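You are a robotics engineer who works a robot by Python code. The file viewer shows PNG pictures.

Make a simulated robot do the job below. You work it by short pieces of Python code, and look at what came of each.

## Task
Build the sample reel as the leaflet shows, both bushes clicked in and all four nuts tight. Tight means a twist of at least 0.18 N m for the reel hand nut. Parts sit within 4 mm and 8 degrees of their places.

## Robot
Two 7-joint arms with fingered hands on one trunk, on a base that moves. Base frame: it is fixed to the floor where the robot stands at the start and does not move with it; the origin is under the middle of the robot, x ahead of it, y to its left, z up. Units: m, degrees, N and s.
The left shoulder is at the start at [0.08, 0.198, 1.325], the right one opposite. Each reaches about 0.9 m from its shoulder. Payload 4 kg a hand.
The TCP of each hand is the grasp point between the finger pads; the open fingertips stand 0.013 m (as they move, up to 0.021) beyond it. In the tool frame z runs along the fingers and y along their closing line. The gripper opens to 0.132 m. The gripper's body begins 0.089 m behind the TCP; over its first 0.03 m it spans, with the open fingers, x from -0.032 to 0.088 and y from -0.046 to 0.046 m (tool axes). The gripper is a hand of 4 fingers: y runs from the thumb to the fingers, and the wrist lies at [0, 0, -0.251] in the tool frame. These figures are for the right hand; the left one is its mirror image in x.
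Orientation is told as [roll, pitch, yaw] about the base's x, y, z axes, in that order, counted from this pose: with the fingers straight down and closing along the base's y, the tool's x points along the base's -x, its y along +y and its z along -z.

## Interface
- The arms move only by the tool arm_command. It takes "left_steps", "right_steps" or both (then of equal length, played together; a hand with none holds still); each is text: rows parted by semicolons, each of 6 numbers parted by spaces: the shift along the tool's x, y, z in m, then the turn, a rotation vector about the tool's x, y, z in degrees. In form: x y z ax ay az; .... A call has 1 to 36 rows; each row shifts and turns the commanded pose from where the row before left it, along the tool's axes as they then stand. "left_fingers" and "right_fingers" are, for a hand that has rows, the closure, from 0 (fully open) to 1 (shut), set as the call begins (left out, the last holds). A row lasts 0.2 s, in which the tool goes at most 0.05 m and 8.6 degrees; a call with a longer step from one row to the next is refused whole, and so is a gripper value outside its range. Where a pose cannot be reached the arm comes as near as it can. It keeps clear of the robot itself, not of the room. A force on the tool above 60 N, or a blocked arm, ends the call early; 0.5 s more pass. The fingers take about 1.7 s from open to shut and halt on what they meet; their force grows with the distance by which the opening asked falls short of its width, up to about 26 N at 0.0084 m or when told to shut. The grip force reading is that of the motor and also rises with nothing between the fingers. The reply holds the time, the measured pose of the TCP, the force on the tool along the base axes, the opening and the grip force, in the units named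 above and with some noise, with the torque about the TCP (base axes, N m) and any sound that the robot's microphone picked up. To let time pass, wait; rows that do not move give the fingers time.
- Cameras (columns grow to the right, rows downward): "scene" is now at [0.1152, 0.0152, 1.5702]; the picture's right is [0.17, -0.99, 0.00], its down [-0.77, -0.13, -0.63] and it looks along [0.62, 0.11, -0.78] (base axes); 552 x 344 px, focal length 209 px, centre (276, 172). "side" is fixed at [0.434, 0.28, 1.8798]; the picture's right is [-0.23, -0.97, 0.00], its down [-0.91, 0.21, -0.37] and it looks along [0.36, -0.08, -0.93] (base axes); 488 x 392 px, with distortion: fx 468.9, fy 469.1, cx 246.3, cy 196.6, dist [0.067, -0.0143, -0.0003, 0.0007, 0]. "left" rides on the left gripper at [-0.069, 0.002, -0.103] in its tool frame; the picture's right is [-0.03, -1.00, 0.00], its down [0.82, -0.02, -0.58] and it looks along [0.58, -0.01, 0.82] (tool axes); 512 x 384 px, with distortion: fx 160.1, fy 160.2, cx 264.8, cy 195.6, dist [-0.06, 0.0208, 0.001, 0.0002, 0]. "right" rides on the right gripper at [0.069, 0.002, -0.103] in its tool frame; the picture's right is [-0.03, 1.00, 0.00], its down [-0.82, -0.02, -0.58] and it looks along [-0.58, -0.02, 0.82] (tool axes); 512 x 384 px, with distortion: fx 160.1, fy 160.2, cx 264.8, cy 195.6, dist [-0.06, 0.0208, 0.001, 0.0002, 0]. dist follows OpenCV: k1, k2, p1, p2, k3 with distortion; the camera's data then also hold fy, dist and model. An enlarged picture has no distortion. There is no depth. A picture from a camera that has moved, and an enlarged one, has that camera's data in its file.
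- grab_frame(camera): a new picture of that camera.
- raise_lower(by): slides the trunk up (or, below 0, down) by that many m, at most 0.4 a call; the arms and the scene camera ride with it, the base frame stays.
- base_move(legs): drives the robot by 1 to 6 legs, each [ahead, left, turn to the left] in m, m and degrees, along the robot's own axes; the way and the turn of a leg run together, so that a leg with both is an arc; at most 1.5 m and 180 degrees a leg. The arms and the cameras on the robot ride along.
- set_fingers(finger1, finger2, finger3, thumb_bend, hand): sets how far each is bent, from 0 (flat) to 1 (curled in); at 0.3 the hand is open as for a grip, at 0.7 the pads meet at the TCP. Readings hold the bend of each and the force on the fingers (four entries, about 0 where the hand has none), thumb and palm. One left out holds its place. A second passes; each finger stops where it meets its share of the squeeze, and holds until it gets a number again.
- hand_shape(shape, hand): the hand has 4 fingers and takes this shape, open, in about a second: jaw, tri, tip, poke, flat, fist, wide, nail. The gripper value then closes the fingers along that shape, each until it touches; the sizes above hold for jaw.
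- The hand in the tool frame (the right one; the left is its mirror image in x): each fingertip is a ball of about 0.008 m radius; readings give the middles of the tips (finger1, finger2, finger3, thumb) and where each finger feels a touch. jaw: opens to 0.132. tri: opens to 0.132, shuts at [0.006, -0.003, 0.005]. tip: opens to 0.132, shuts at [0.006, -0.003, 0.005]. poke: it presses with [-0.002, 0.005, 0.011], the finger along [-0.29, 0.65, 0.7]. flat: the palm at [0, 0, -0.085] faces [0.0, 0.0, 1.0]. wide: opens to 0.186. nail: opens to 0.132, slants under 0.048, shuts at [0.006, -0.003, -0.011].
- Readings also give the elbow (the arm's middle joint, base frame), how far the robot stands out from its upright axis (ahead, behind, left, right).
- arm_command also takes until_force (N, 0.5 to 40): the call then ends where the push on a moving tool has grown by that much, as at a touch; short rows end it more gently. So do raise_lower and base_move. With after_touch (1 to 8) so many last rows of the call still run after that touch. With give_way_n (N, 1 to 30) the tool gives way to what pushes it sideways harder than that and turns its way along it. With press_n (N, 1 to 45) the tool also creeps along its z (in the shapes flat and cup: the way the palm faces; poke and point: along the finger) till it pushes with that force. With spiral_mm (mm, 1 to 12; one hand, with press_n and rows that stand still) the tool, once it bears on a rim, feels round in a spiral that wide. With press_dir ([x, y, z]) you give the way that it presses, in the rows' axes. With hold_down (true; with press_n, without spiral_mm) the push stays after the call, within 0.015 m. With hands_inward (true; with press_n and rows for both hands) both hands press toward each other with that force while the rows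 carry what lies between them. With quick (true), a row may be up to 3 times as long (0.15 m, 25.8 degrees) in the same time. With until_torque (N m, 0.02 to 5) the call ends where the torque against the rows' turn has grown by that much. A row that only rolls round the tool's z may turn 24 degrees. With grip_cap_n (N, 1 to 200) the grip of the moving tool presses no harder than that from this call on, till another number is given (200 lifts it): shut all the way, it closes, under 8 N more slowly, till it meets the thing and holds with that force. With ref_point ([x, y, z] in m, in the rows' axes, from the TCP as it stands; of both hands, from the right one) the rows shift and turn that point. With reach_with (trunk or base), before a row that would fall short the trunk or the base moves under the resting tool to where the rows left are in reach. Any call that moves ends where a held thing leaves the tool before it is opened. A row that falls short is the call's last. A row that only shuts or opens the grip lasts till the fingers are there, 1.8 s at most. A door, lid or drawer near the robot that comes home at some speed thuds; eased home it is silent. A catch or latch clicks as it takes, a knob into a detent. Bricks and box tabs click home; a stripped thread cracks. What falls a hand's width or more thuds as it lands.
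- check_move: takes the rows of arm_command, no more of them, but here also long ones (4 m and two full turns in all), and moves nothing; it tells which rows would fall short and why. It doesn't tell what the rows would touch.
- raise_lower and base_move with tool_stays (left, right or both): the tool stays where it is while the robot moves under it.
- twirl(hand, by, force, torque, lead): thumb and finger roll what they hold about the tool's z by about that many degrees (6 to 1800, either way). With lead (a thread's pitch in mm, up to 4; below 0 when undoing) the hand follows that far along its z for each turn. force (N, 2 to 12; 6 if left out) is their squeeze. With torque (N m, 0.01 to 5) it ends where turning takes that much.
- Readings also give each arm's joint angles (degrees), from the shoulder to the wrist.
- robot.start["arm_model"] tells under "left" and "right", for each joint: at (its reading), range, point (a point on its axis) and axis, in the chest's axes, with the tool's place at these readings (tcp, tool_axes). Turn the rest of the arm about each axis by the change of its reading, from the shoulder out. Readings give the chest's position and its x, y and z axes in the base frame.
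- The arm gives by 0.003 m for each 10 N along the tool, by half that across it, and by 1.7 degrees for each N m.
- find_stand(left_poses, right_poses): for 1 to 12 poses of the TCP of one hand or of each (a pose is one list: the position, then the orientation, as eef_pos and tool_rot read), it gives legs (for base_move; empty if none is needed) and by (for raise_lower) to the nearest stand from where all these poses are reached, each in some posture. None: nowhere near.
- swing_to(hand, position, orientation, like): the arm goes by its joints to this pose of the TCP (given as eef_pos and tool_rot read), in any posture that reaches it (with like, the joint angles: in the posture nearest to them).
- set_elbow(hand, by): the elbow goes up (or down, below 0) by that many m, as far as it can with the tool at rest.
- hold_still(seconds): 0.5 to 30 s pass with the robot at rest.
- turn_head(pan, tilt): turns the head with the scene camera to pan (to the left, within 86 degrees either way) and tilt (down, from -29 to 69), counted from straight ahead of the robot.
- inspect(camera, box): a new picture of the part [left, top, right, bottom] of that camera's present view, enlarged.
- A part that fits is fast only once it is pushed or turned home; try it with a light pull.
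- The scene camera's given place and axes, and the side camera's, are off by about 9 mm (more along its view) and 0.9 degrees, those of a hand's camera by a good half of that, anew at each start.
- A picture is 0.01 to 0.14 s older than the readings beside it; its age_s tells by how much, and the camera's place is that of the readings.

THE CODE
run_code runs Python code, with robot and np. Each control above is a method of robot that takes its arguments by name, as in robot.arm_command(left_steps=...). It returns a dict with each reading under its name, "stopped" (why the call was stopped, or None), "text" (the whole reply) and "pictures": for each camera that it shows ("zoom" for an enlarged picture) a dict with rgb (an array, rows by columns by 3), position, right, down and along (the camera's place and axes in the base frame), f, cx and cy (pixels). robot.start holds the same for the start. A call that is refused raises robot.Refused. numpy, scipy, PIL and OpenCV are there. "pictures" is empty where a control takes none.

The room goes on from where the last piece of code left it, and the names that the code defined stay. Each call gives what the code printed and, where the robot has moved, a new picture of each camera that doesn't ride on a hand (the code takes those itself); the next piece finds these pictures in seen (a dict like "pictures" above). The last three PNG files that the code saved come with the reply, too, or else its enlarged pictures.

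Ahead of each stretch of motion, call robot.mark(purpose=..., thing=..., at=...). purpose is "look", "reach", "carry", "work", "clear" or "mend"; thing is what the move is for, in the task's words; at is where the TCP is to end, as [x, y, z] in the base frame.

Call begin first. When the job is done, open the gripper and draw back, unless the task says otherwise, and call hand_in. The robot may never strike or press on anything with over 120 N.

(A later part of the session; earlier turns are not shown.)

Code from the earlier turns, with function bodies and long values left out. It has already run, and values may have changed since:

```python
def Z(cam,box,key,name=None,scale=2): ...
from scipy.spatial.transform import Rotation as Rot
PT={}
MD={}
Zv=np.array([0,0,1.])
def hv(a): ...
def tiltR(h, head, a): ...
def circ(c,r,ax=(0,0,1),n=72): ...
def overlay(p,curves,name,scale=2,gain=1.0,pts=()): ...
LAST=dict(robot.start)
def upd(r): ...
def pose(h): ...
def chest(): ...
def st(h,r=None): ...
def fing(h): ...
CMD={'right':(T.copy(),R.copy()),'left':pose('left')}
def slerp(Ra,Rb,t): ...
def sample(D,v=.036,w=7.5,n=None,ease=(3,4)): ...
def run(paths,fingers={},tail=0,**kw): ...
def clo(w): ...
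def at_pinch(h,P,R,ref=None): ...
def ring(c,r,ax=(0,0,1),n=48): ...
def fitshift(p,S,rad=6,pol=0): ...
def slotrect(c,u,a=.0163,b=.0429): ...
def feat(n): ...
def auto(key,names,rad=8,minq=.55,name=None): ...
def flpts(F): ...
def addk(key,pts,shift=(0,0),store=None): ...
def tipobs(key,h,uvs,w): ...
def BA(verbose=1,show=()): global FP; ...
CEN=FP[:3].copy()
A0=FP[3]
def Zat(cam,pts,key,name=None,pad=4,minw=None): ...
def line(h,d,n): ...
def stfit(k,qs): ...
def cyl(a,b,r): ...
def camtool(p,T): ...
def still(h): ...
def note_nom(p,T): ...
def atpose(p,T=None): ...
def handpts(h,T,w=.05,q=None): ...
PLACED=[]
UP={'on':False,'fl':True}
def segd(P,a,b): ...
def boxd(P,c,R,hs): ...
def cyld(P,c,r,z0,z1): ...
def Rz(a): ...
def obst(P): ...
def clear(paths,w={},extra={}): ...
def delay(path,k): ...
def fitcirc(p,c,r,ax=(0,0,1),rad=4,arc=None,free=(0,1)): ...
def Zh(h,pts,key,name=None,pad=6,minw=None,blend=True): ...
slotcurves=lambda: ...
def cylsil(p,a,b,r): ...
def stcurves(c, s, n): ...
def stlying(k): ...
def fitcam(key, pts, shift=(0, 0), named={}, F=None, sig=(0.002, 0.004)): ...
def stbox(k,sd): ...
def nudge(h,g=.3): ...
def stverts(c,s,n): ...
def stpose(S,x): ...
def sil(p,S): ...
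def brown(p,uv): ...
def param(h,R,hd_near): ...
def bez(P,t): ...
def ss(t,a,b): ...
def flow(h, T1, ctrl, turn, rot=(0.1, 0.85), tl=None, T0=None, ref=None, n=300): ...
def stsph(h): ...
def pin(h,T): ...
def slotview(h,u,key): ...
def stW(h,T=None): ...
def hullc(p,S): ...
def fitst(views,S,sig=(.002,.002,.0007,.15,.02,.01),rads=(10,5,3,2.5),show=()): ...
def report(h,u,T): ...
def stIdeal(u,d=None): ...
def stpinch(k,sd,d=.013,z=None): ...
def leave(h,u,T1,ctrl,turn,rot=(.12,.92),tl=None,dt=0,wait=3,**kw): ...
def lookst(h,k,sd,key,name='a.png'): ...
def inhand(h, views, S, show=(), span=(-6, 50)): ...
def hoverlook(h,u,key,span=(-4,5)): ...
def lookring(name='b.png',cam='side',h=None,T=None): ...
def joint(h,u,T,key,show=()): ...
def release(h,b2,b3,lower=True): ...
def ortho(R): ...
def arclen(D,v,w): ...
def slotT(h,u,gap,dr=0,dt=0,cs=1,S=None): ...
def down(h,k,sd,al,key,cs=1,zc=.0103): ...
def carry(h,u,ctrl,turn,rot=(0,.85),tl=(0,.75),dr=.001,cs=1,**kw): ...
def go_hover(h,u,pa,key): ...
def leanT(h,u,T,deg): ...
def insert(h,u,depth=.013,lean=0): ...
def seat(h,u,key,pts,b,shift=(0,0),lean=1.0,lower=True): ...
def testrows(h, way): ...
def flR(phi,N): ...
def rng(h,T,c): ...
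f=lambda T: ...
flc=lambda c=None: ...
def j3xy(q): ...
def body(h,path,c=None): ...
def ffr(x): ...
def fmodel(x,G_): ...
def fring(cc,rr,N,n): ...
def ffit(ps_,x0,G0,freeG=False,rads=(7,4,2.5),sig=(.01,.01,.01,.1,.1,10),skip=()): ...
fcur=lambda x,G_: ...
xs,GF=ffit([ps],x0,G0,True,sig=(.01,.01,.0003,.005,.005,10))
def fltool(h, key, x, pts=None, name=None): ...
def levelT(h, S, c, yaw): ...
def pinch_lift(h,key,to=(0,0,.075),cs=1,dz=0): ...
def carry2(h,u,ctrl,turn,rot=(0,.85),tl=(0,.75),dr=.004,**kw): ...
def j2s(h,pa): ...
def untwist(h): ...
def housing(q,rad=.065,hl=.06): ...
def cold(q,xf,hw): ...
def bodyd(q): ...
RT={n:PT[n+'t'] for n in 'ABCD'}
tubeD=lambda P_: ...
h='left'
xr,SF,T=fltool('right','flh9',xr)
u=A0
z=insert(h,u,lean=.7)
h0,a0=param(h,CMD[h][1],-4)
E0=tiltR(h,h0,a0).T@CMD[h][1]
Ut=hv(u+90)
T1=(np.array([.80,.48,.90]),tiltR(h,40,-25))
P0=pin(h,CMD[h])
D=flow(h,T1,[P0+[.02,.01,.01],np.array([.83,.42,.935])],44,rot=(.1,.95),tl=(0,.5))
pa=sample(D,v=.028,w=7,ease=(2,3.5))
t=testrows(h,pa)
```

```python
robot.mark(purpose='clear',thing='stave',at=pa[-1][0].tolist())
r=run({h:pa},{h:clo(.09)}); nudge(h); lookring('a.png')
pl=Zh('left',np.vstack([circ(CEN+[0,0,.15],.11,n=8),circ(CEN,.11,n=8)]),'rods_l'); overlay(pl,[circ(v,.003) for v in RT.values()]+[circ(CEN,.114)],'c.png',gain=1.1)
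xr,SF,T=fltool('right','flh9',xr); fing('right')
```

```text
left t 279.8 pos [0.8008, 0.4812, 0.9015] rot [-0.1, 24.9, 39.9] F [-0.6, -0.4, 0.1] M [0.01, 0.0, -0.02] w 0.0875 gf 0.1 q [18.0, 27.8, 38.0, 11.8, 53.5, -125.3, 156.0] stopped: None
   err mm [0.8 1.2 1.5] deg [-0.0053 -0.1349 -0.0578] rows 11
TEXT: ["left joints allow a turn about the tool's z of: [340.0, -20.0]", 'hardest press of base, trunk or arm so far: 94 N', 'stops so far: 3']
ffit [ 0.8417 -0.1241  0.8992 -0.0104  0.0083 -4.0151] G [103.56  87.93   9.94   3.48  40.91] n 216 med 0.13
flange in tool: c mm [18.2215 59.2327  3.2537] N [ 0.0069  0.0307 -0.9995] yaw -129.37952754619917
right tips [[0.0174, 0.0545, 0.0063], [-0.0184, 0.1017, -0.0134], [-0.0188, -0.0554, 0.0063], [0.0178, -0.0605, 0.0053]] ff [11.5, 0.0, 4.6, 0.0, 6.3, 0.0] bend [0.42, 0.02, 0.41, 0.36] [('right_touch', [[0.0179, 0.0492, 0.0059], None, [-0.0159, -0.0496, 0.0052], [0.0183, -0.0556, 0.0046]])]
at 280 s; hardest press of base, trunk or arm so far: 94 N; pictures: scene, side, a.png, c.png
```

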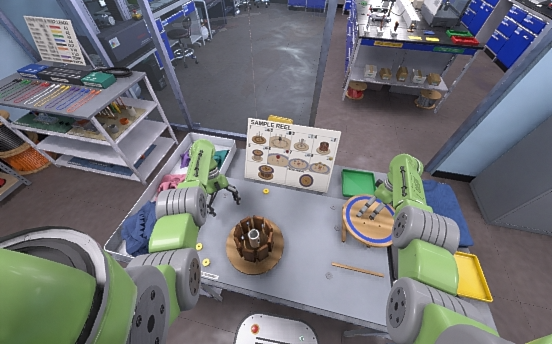

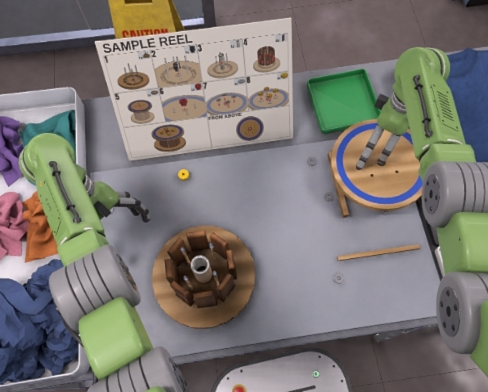

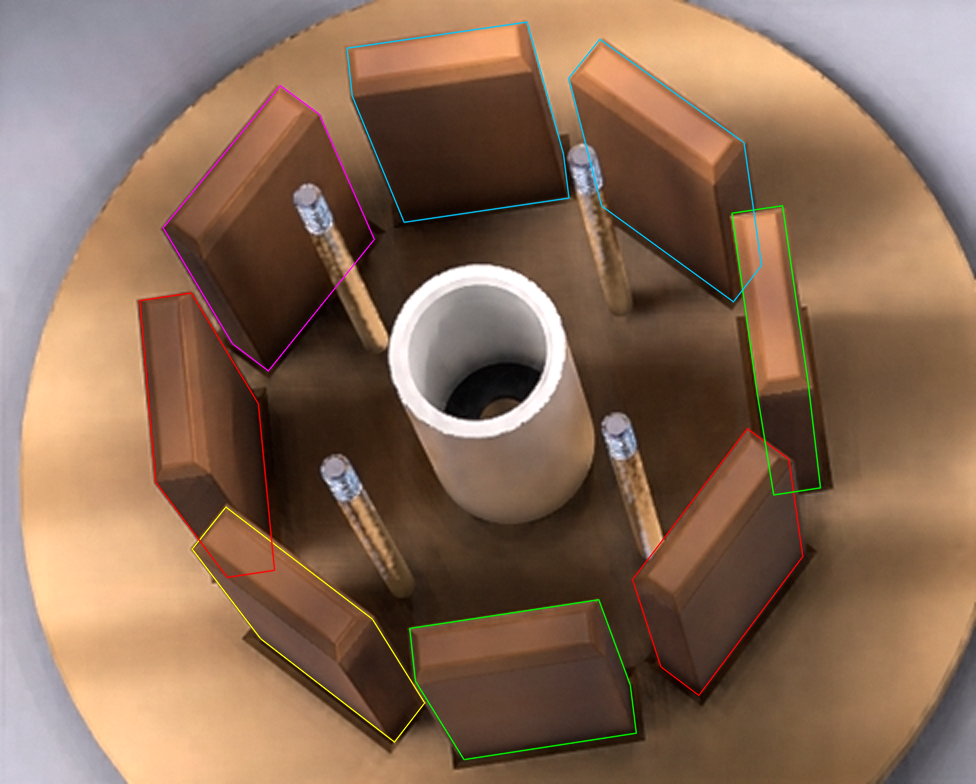

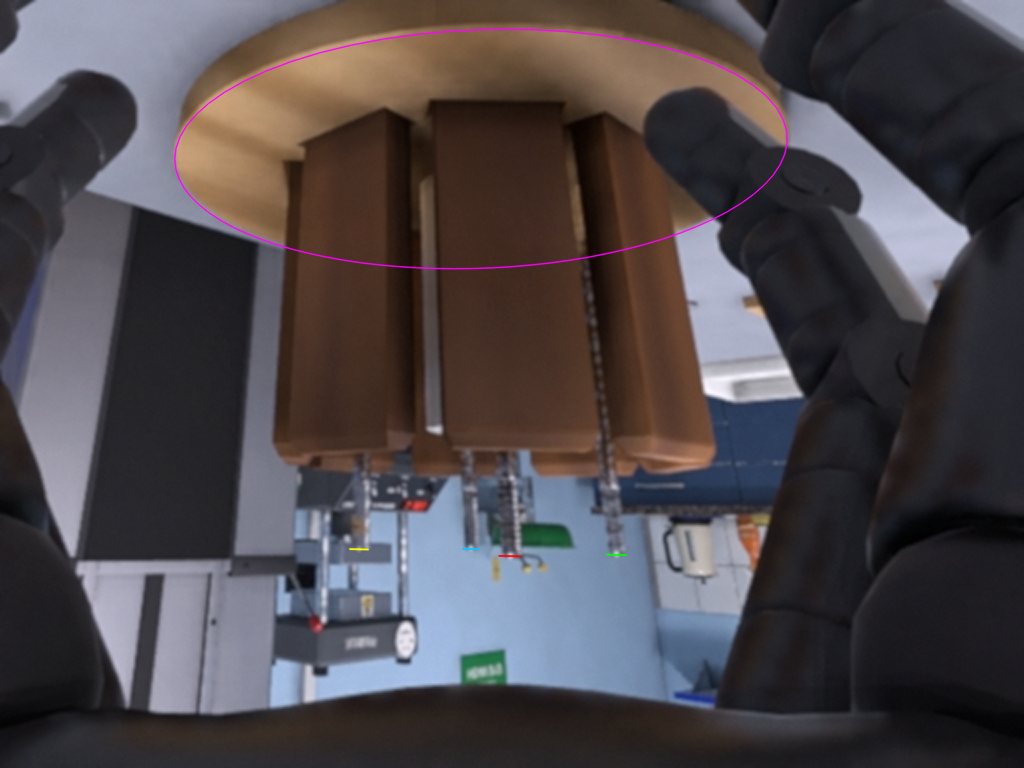

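```python
h='right'; UP['fl']=False; nudge(h,.5)
Tq=levelT(h,SF,[.795,.09,.945],A0); P0=CMD[h][0]
D=[(bez([P0,P0*.5+Tq[0]*.5+[.01,0,-.01],Tq[0]],t_),slerp(CMD[h][1],Tq[1],t_)) for t_ in np.linspace(0,1,200)]
pa=sample(D,v=.024,w=5,ease=(4,4)); print(len(pa)); t=testrows(h,pa); print(t); body(h,pa[::3])
if t.startswith('every'):
    robot.mark(purpose='carry',thing='upper flange',at=pa[-1][0].tolist())
    r=run({h:pa}); fing(h); nudge(h)
    xr,SF,T=fltool(h,'flh8',np.r_[.795,.09,.945,0,0,A0],name='b.png')
    ps=Zat('side',circ(xr[:3],.12,n=12),'fls'); xs,_=ffit([ps],xr,GF); overlay(ps,fcur(xs,GF),'a.png')
```

```text
15
every row is in reach
right upper arm margin mm: likely [175. 170. 153. 137. 118.] worst [171. 166. 149. 133. 114.]
right t 284.0 pos [0.8492, 0.0624, 0.9456] rot [1.4, 0.5, 46.5] F [-0.7, -0.6, -4.0] M [-0.08, -0.19, 0.02] w 0.1001 gf 11.4 q [-8.4, 6.4, 73.2, 6.6, 34.2, -105.6, -95.1] stopped: None
   err mm [-1.4822 -0.2341 -0.709 ] deg [-0.3195 -0.1898 -0.2366] rows 14
TEXT: ["right joints allow a turn about the tool's z of: [260.0, -80.0]", 'hardest press of base, trunk or arm so far: 94 N', 'stops so far: 3']
right tips [[0.0174, 0.0545, 0.0063], [-0.0184, 0.1017, -0.0134], [-0.0188, -0.0554, 0.0063], [0.0178, -0.0605, 0.0053]] ff [11.7, 0.1, 4.7, 0.0, 6.4, 0.0] bend [0.42, 0.02, 0.41, 0.36] [('right_touch', [[0.0184, 0.0492, 0.0065], None, [-0.0155, -0.0499, 0.0058], [0.018, -0.056, 0.0053]])]
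ffit [ 0.7943  0.0902  0.9438 -0.0066  0.0058 -4.0334] G [103.56  87.93   9.94   3.48  40.91] n 220 med 0.13
flange in tool: c mm [18.2302 59.2385  3.7387] N [ 0.0084  0.035  -0.9994] yaw -129.3984077103053
ffit [ 0.7936  0.0895  0.9432 -0.0133  0.0057 -3.957 ] G [103.56  87.93   9.94   3.48  40.91] n 229 med 0.07
at 284 s; hardest press of base, trunk or arm so far: 94 N; pictures: scene, side, b.png, a.png
```

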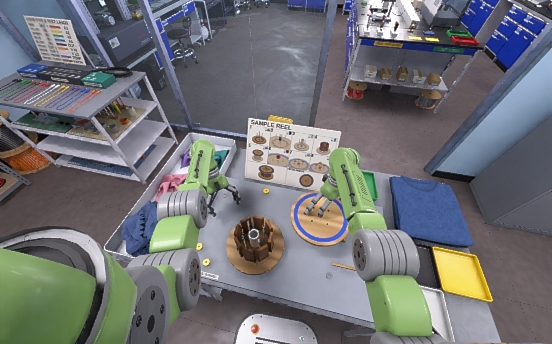

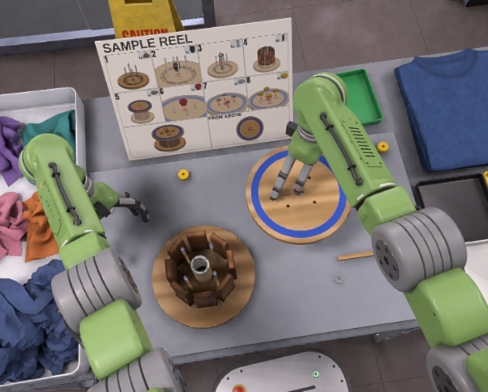

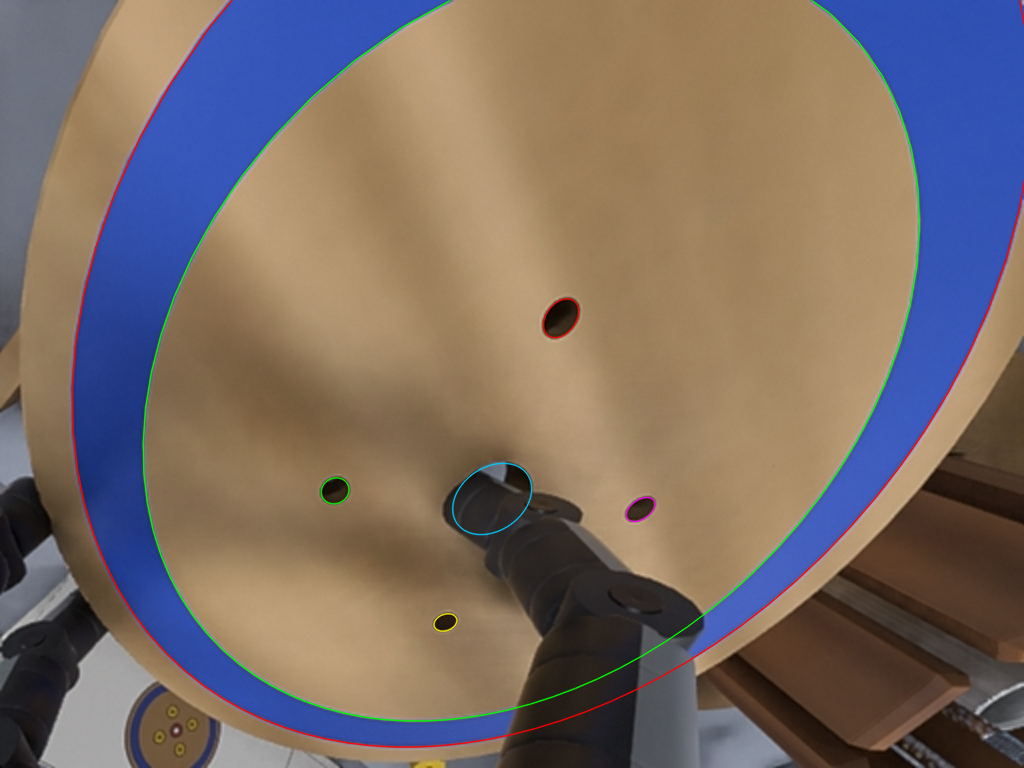

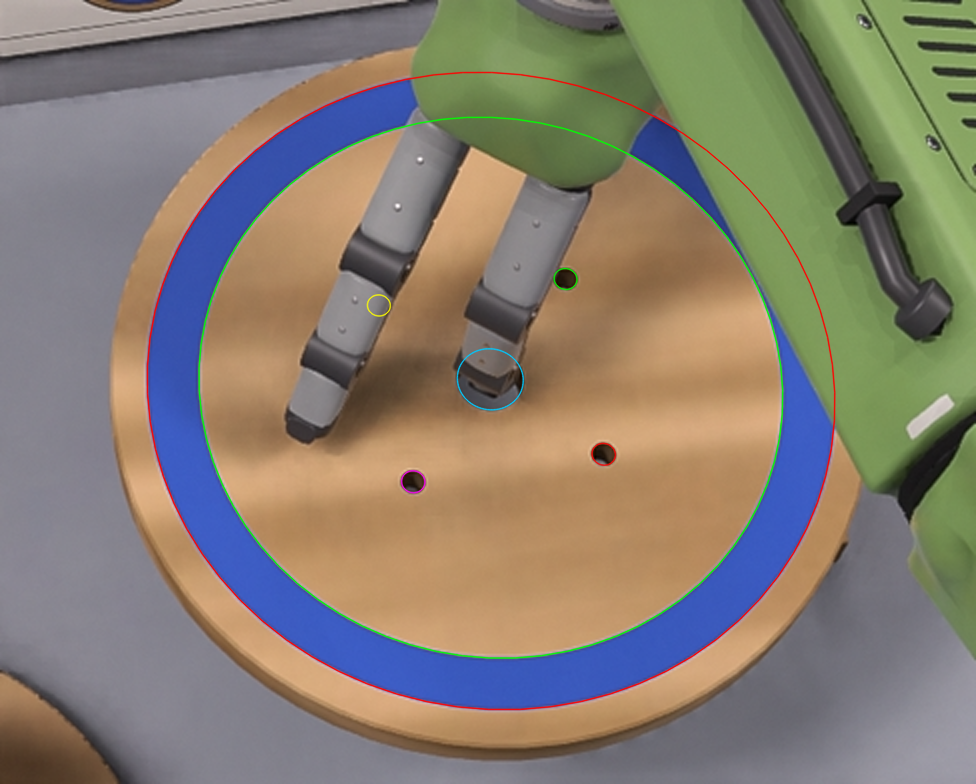

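```python
Tq=levelT(h,SF,np.r_[CEN[:2],.996],A0); P0=CMD[h][0]; dd=Tq[0]-P0
D=[(bez([P0,P0+dd*[.08,.08,1.0],P0+dd*[.35,.35,1.2],Tq[0]+[0,0,.002],Tq[0]],t_),slerp(CMD[h][1],Tq[1],ss(t_,0,.5))) for t_ in np.linspace(0,1,200)]
pa=sample(D,v=.025,w=5,ease=(4,4.5)); t=testrows(h,pa); print(t); body(h,pa[::3]); clear({h:pa},{h:.11,'left':.09})
C_=np.array([T_[0]+T_[1]@SF[0] for T_ in pa]); print(np.round(np.c_[np.linalg.norm(C_[:,:2]-CEN[:2],axis=1)-.114,C_[:,2]-.016],3).tolist())
okp=all((np.linalg.norm(c_[:2]-CEN[:2])-.114>.09) or (np.linalg.norm(c_[:2]-CEN[:2])-.114>.06 and c_[2]-.016>.96) or c_[2]-.016>.978 for c_ in C_); print(okp)
```

```text
every row is in reach
right upper arm margin mm: likely [117. 107.  88.  80.  81.  87.] worst [113. 102.  84.  76.  81.  83.]
right wrist range [  34. -116.  -95.] [  40. -105.  -61.] end [ -39.    3.   84.    5.   39. -113.  -61.]
clear mm {('r', 'rods'): (12, 16, 14), ('r', 'staves'): (39, 11, 14)} rows 16
[[0.149, 0.928], [0.148, 0.931], [0.143, 0.939], [0.133, 0.95], [0.116, 0.962], [0.094, 0.97], [0.071, 0.976], [0.047, 0.979], [0.024, 0.981], [-0.0, 0.983], [-0.024, 0.983], [-0.048, 0.983], [-0.072, 0.983], [-0.09, 0.982], [-0.104, 0.981], [-0.111, 0.98], [-0.114, 0.98]]
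True
at 284 s; hardest press of base, trunk or arm so far: 94 N; pictures: scene, side
```

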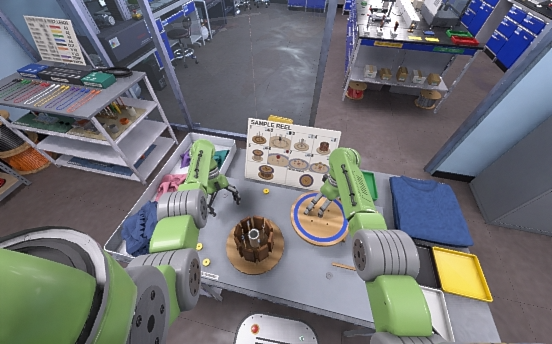

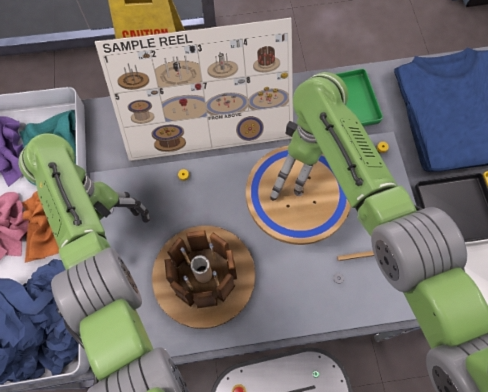

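```python
ps=Zat('side',circ(CEN+[0,0,.124],.045,n=8),'rods_s'); overlay(ps,[circ(v,.0024) for v in RT.values()],'c.png',gain=1.1)
RS={}
for n_,v in RT.items():
    c_,k_=fitcirc(ps,v,.0029,rad=2.5,arc=lambda d:d@hv(20)>0.0005); RS[n_]=c_; print(n_,(c_-v)*1e3,k_)
robot.mark(purpose='carry',thing='upper flange',at=pa[-1][0].tolist())
r=run({h:pa}); fing(h); nudge(h)
xr,SF,T=fltool(h,'flh8',np.r_[CEN[:2],.996,0,0,A0])
ps=Zat('side',circ(xr[:3],.12,n=12),'fls'); xs,_=ffit([ps],xr,GF); overlay(ps,fcur(xs,GF),'a.png')
pc=Zat('scene',circ(xr[:3],.12,n=12),'flc'); xc,_=ffit([pc],xr,GF)
pl=Zh('left',np.vstack([circ(CEN+[0,0,.16],.12,n=8),circ(CEN+[0,0,.09],.11,n=8)]),'fl_l'); c,N,a,b=ffr(xs)
overlay(pl,[circ(v,.003) for v in RT.values()]+[circ(c,.114,N),circ(c-N*.016,.114,N)],'b.png',gain=1.3)
```

```text
A [-0.302  -0.0346  0.    ] 33
B [-0.3113  0.1188  0.    ] 33
C [-0.5163 -0.136   0.    ] 26
D [-0.3009 -0.0014  0.    ] 33
right t 287.7 pos [0.7394, 0.3015, 0.9966] rot [1.9, 0.5, 46.5] F [-0.5, -0.9, -3.6] M [-0.09, -0.23, 0.0] w 0.1001 gf 11.4 q [-39.1, 3.7, 84.4, 3.9, 39.0, -113.3, -60.4] stopped: None
   err mm [ 0.0695  0.7417 -0.9111] deg [-0.0829 -0.0643 -0.2252] rows 16
TEXT: ["right joints allow a turn about the tool's z of: [230.0, -140.0]", 'hardest press of base, trunk or arm so far: 94 N', 'stops so far: 3']
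right tips [[0.0174, 0.0545, 0.0063], [-0.0184, 0.1017, -0.0134], [-0.0188, -0.0554, 0.0063], [0.0178, -0.0605, 0.0053]] ff [11.6, 0.0, 4.6, 0.0, 6.4, 0.0] bend [0.42, 0.02, 0.41, 0.36] [('right_touch', [[0.0179, 0.0492, 0.0055], None, [-0.0156, -0.0497, 0.005], [0.0185, -0.0562, 0.0054]])]
ffit [ 0.6839  0.3287  0.9952 -0.0064  0.0038 -4.1049] G [103.56  87.93   9.94   3.48  40.91] n 219 med 0.13
flange in tool: c mm [18.2507 59.2258  4.4616] N [ 0.0102  0.0403 -0.9991] yaw -129.35773036175442
ffit [ 0.6823  0.3269  0.9942 -0.0164  0.0056 -3.9667] G [103.56  87.93   9.94   3.48  40.91] n 231 med 0.08
ffit [ 0.6832  0.3271  0.995  -0.0107  0.0056 -3.8637] G [103.56  87.93   9.94   3.48  40.91] n 238 med 0.09
at 288 s; hardest press of base, trunk or arm so far: 94 N; pictures: scene, side, c.png, a.png, b.png
```

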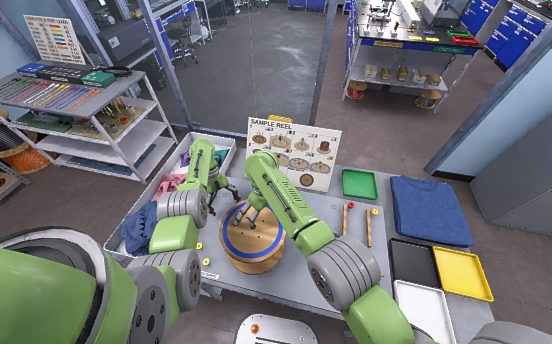

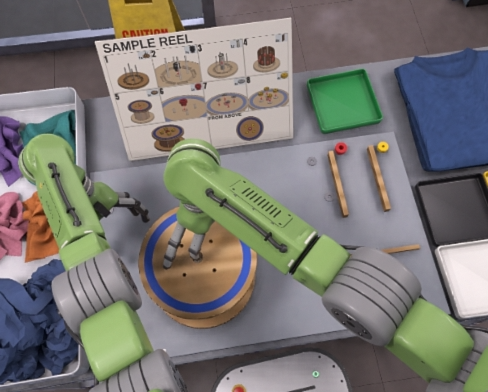

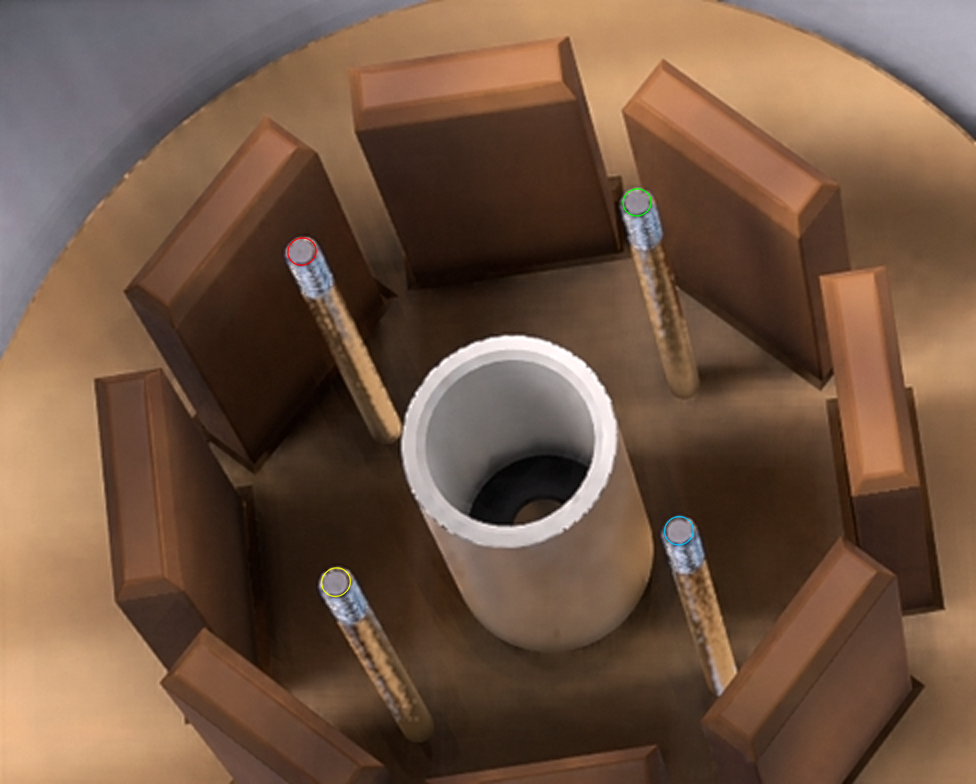

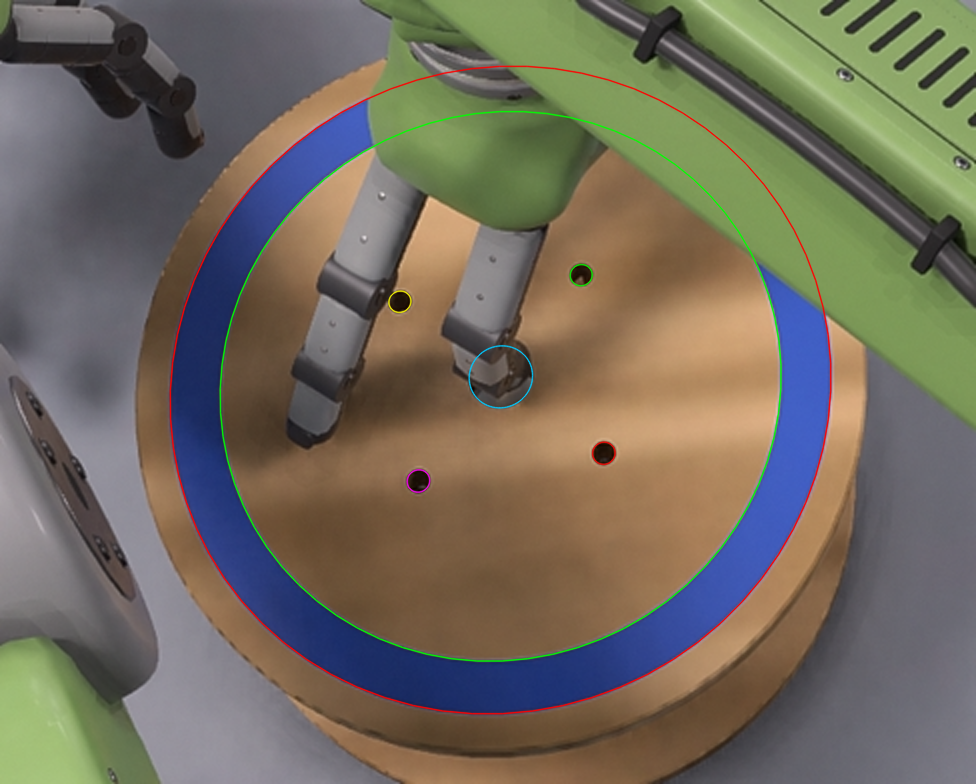

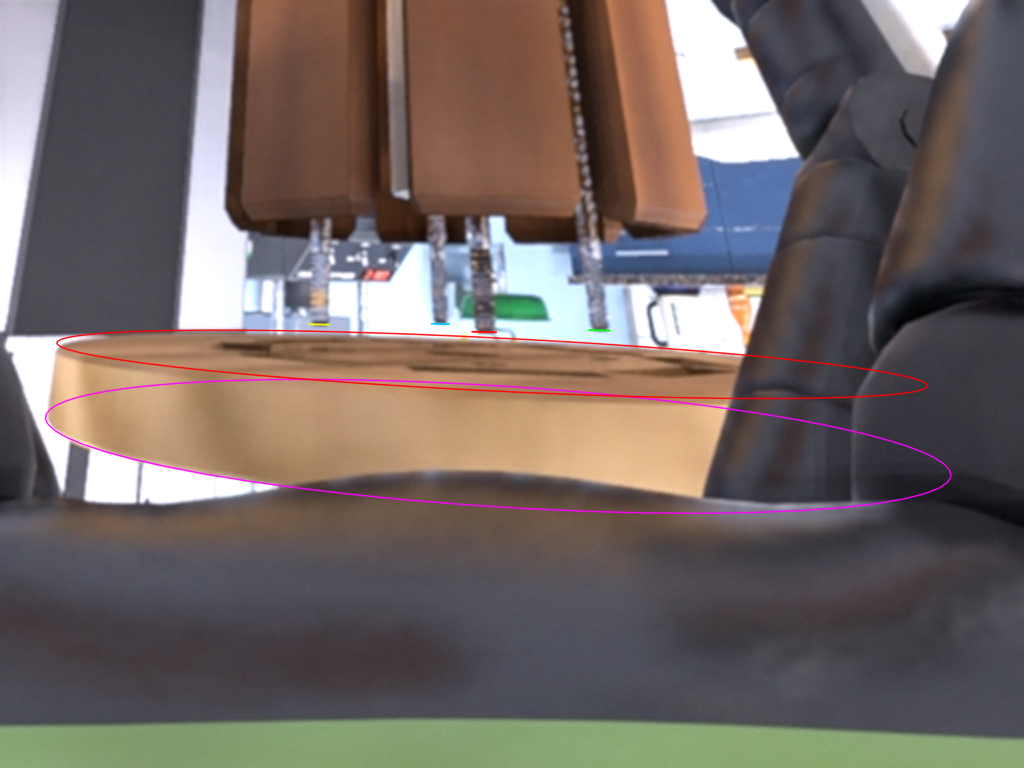

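```python
def flmove(c,N,c1,yaw_corr=0):
    # move the held flange (top centre c, normal N) to level at c1
    ax=np.cross(N,Zv); dR=Rot.from_rotvec(ax+Zv*np.radians(yaw_corr)).as_matrix(); p0,R0=CMD[h]
    return (np.array(c1)+dR@(p0-c),dR@R0)
c=np.array([.6822,.3269,.9949]); N=np.array([-.011,.005,1]); N/=np.linalg.norm(N)
T1=flmove(c,N,[CEN[0]-.0001,CEN[1],.9905],.05); T0=CMD[h]
pa=[T0]+[(T0[0]+(T1[0]-T0[0])*a,slerp(T0[1],T1[1],a)) for a in(.3,.75,1)]
robot.mark(purpose='carry',thing='upper flange',at=pa[-1][0].tolist())
r=run({h:pa}); fing(h)
def fllook(x,names=('a.png','b.png')):
    xr,SF,T=fltool(h,'flh8',x)
    ps=Zat('side',circ(xr[:3],.12,n=12),'fls'); xs,_=ffit([ps],xr,GF); pc=Zat('scene',circ(xr[:3],.12,n=12),'flc'); xc,_=ffit([pc],xr,GF)
    pz=Zat('side',circ(xr[:3],.05,n=8),'flz'); overlay(pz,fcur(xs,GF)[3:]+[circ(v,.0024) for v in RT.values()],names[0],gain=1.5)
    pl=Zh('left',np.vstack([circ(CEN+[0,0,.14],.06,n=8),circ(CEN+[0,0,.085],.06,n=8)]),'fl_l'); c,N,a,b=ffr(xs)
    overlay(pl,[circ(v,.003) for v in RT.values()]+[circ(c-N*.016,.114,N)],names[1],gain=1.3)
    print('offset mm side',(xs[:2]-CEN[:2])*1e3,'scene',(xc[:2]-CEN[:2])*1e3); return xr,SF,xs,xc
xr,SF,xs,xc=fllook(np.r_[CEN[:2],.9905,0,0,A0])
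```

```text
right t 288.7 pos [0.7403, 0.3027, 0.9927] rot [2.6, 0.7, 47.1] F [0.0, 0.1, -3.7] M [-0.12, -0.22, -0.03] w 0.1001 gf 11.7 q [-38.8, 4.3, 81.4, 7.4, 40.6, -115.1, -60.1] stopped: None
   err mm [-0.4208  0.4317  0.6206] deg [-0.0096 -0.0289  0.3852] rows 3
TEXT: ["right joints allow a turn about the tool's z of: [230.0, -120.0]", 'hardest press of base, trunk or arm so far: 94 N', 'stops so far: 3']
right tips [[0.0174, 0.0545, 0.0063], [-0.0184, 0.1017, -0.0134], [-0.0188, -0.0554, 0.0063], [0.0178, -0.0605, 0.0053]] ff [11.6, 0.0, 4.7, 0.0, 6.4, 0.0] bend [0.42, 0.02, 0.41, 0.36] [('right_touch', [[0.0183, 0.0493, 0.0058], None, [-0.0155, -0.0497, 0.0064], [0.0181, -0.0558, 0.0047]])]
ffit [ 0.6852  0.3296  0.9912  0.0047 -0.0019 -3.7054] G [103.56  87.93   9.94   3.48  40.91] n 219 med 0.14
flange in tool: c mm [18.2546 59.1935  4.4481] N [ 0.0104  0.0406 -0.9991] yaw -129.36874519449324
ffit [ 0.6834  0.3278  0.9901 -0.0032 -0.0044 -3.4723] G [103.56  87.93   9.94   3.48  40.91] n 236 med 0.09
ffit [ 0.6844  0.3281  0.9908  0.0022 -0.0026 -3.4046] G [103.56  87.93   9.94   3.48  40.91] n 241 med 0.1
offset mm side [-0.2285 -0.3114] scene [ 0.7612 -0.0905]
at 289 s; hardest press of base, trunk or arm so far: 94 N; pictures: scene, side, a.png, b.png
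```

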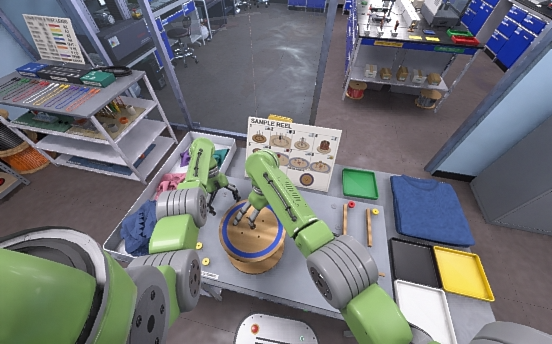

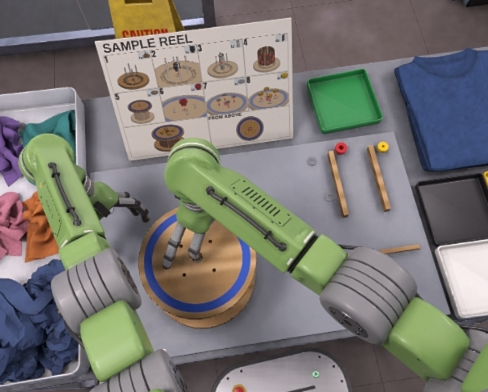

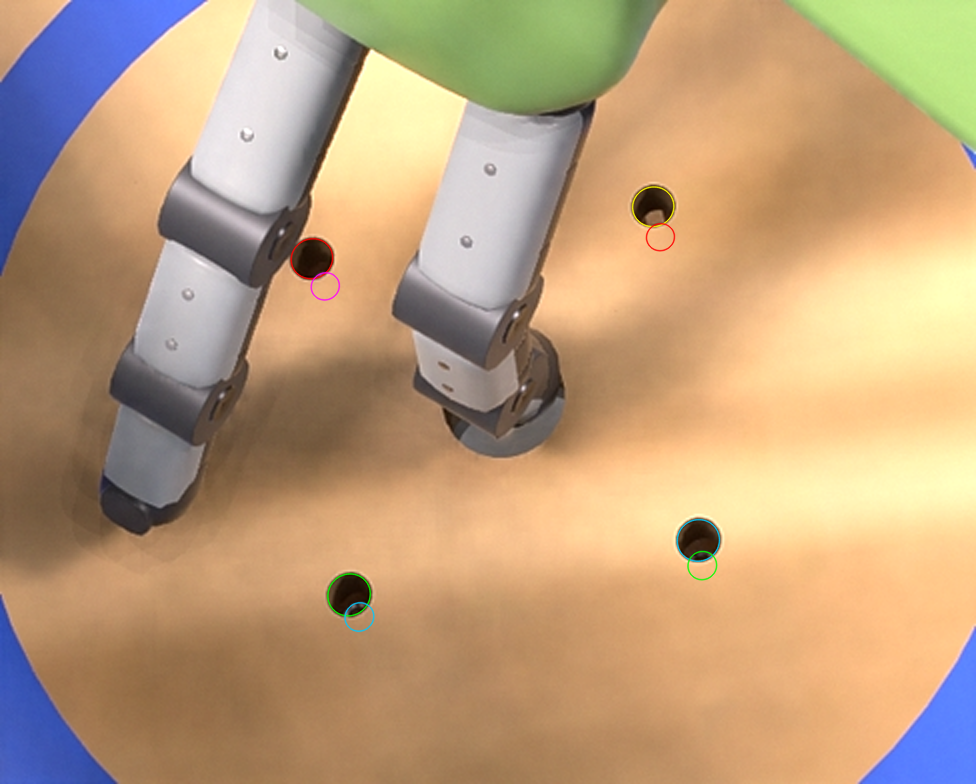

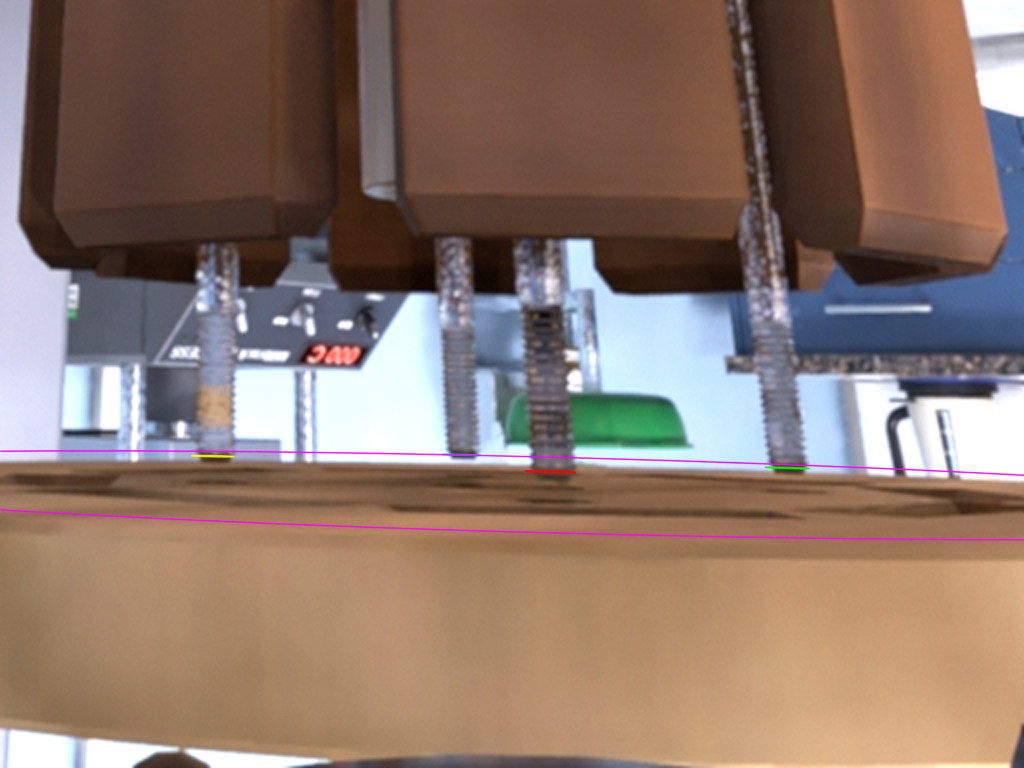

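```python
c=np.array([xs[0],xs[1],.9907]); N=np.array([0,-.003,1.]); N/=np.linalg.norm(N)
T1=flmove(c,N,[CEN[0]-.0001,CEN[1],.9893],-.35); T0=CMD[h]
zs=[0,.002,.0045,.0075,.011,.015,.019,.023,.0265,.03,.033,.0355,.0375]
pa=[T0]+[(T1[0]-[0,0,z_],T1[1]) for z_ in zs]
robot.mark(purpose='carry',thing='upper flange',at=pa[-1][0].tolist())
r=run({h:pa},until_force=3); fing(h)
zt=pose(h)[0][2]-.002
xr,SF,xs,xc=fllook(np.r_[CEN[:2],zt,0,0,A0])
```

```text
right t 292.1 pos [0.7404, 0.3032, 0.9542] rot [2.5, 0.9, 46.5] F [-0.6, -0.7, -2.7] M [-0.1, -0.23, 0.01] w 0.1002 gf 12.1 q [-38.9, 4.6, 72.9, 12.6, 38.5, -111.2, -61.7] stopped: stopped in row 13 (right hand): the force on the tool changed by as much as was asked; the commanded pose now lies on the row's line, as far along as the tool got
   err mm [-0.292   0.9658  0.9433] deg [-0.0518  0.0363  0.1366] rows 13
TEXT: ["right joints allow a turn about the tool's z of: [230.0, -120.0]", 'hardest press of base, trunk or arm so far: 94 N', 'stops so far: 3', "stopped in row 13 (right hand): the force on the tool changed by as much as was asked; the commanded pose now lies on the row's line, as far along as the tool got"]
right tips [[0.0174, 0.0545, 0.0063], [-0.0184, 0.1017, -0.0134], [-0.0188, -0.0554, 0.0063], [0.0178, -0.0605, 0.0053]] ff [11.6, 0.1, 5.0, 0.0, 6.5, 0.0] bend [0.42, 0.02, 0.41, 0.36] [('right_touch', [[0.0172, 0.0495, 0.0063], None, [-0.016, -0.0513, 0.0062], [0.0176, -0.0561, 0.005]])]
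ffit [ 0.6852  0.3302  0.953   0.0018 -0.0001 -3.661 ] G [103.56  87.93   9.94   3.48  40.91] n 214 med 0.17
flange in tool: c mm [18.1407 59.2418  4.4788] N [ 0.0147  0.0421 -0.999 ] yaw -129.86093209336127
ffit [ 0.6835  0.3283  0.9535 -0.005   0.003  -3.5519] G [103.56  87.93   9.94   3.48  40.91] n 228 med 0.11
ffit [ 0.6844  0.3285  0.9533 -0.0007 -0.0034 -4.3281] G [103.56  87.93   9.94   3.48  40.91] n 232 med 0.13
offset mm side [-0.1553  0.135 ] scene [0.8059 0.3364]
at 292 s; hardest press of base, trunk or arm so far: 94 N; pictures: scene, side, a.png, b.png
```

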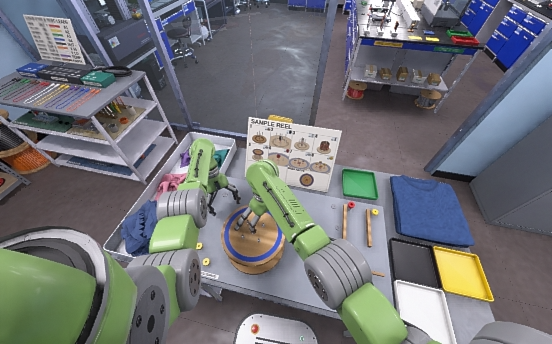

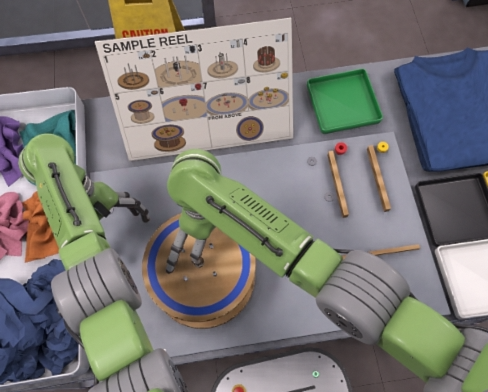

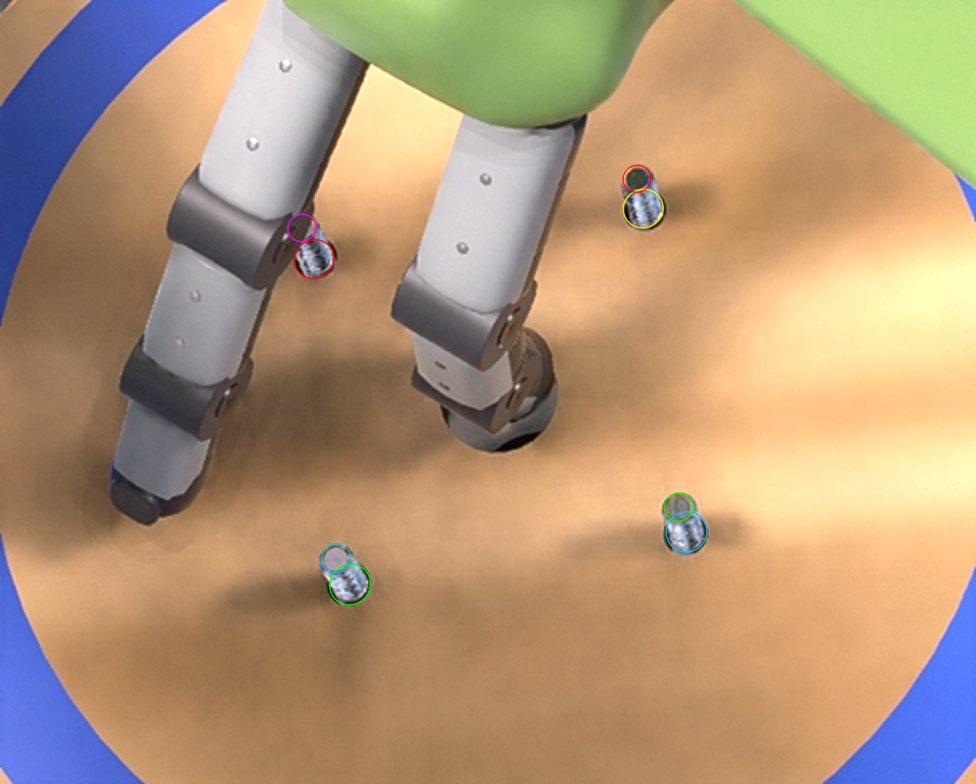

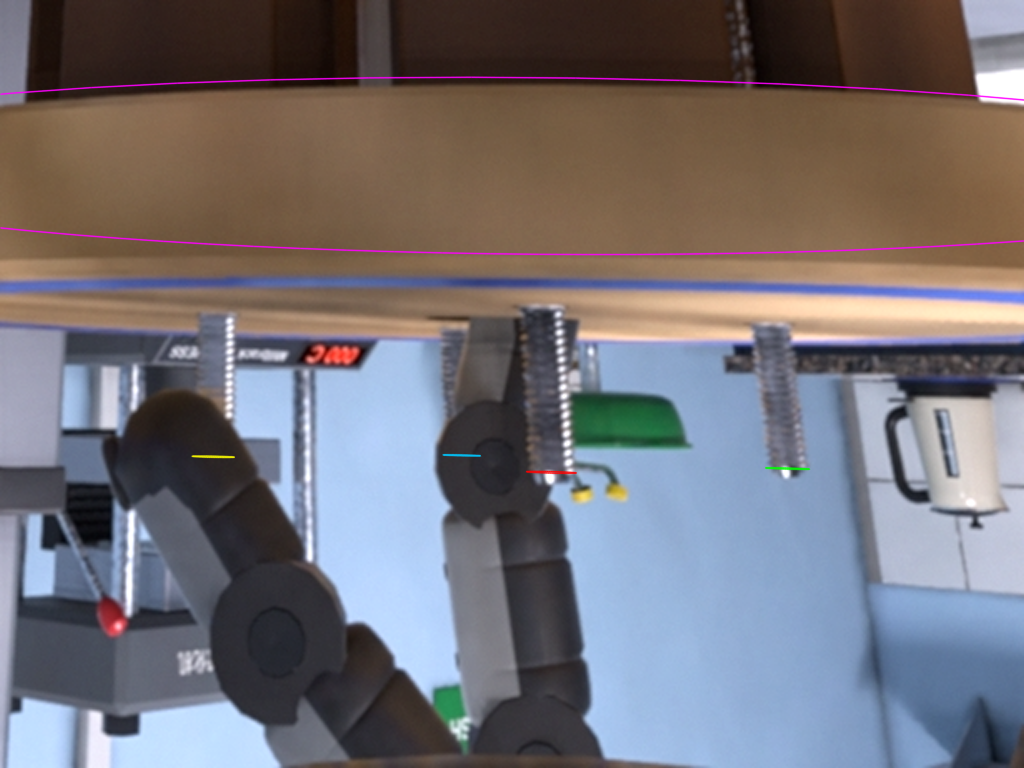

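```python
h='right'
robot.mark(purpose='clear',thing='upper flange',at=(CMD[h][0]+[0,0,.035]).tolist())
r=upd(robot.set_fingers(hand=h,finger1=.405,finger3=.33,thumb_bend=.30)); fing(h); st(h); print(LAST['right_mean force'])
xr,SF,xs,xc=fllook(np.r_[CEN[:2],.953,0,0,A0])
bb=np.array([PT['red']+[a,b,z_] for a in(-.025,.025) for b in(-.03,.03) for z_ in(0,-.022)])
p=Zat('scene',bb,'red_c','c.png'); p=Zat('side',bb,'red_s','a.png')
```

```text
right tips [[0.0181, 0.0565, 0.0057], [-0.0184, 0.1017, -0.0134], [-0.0184, -0.0695, 0.0052], [0.0186, -0.0741, 0.0053]] ff [0.3, 0.1, 0.1, 0.0, 0.1, 0.0] bend [0.4, 0.02, 0.33, 0.24] [('right_touch', [[0.0172, 0.0495, 0.0063], None, [-0.016, -0.0513, 0.0062], [0.0176, -0.0561, 0.005]])]
right t 294.0 pos [0.7399, 0.2997, 0.9561] rot [2.6, 0.9, 46.6] F [0.1, 0.3, 0.3] M [-0.02, -0.05, -0.06] w 0.116 gf 0.0 q [-38.7, 4.5, 72.9, 12.6, 38.6, -111.3, -61.9] stopped: None
[1.12, -0.79, -0.09]
ffit [ 0.6843  0.3307  0.9538  0.0003  0.0007 -4.0807] G [103.56  87.93   9.94   3.48  40.91] n 221 med 0.18
flange in tool: c mm [17.1567 60.6071  4.7944] N [ 0.0154  0.0443 -0.9989] yaw -129.3829748816655
ffit [ 0.6833  0.3285  0.9529 -0.0048 -0.0017 -4.4067] G [103.56  87.93   9.94   3.48  40.91] n 230 med 0.11
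ffit [ 0.684   0.3287  0.9539 -0.0015  0.0011 -3.1054] G [103.56  87.93   9.94   3.48  40.91] n 238 med 0.11
offset mm side [-0.332   0.3676] scene [0.4236 0.5173]
at 294 s; hardest press of base, trunk or arm so far: 94 N; pictures: scene, side, b.png, c.png, a.png
```

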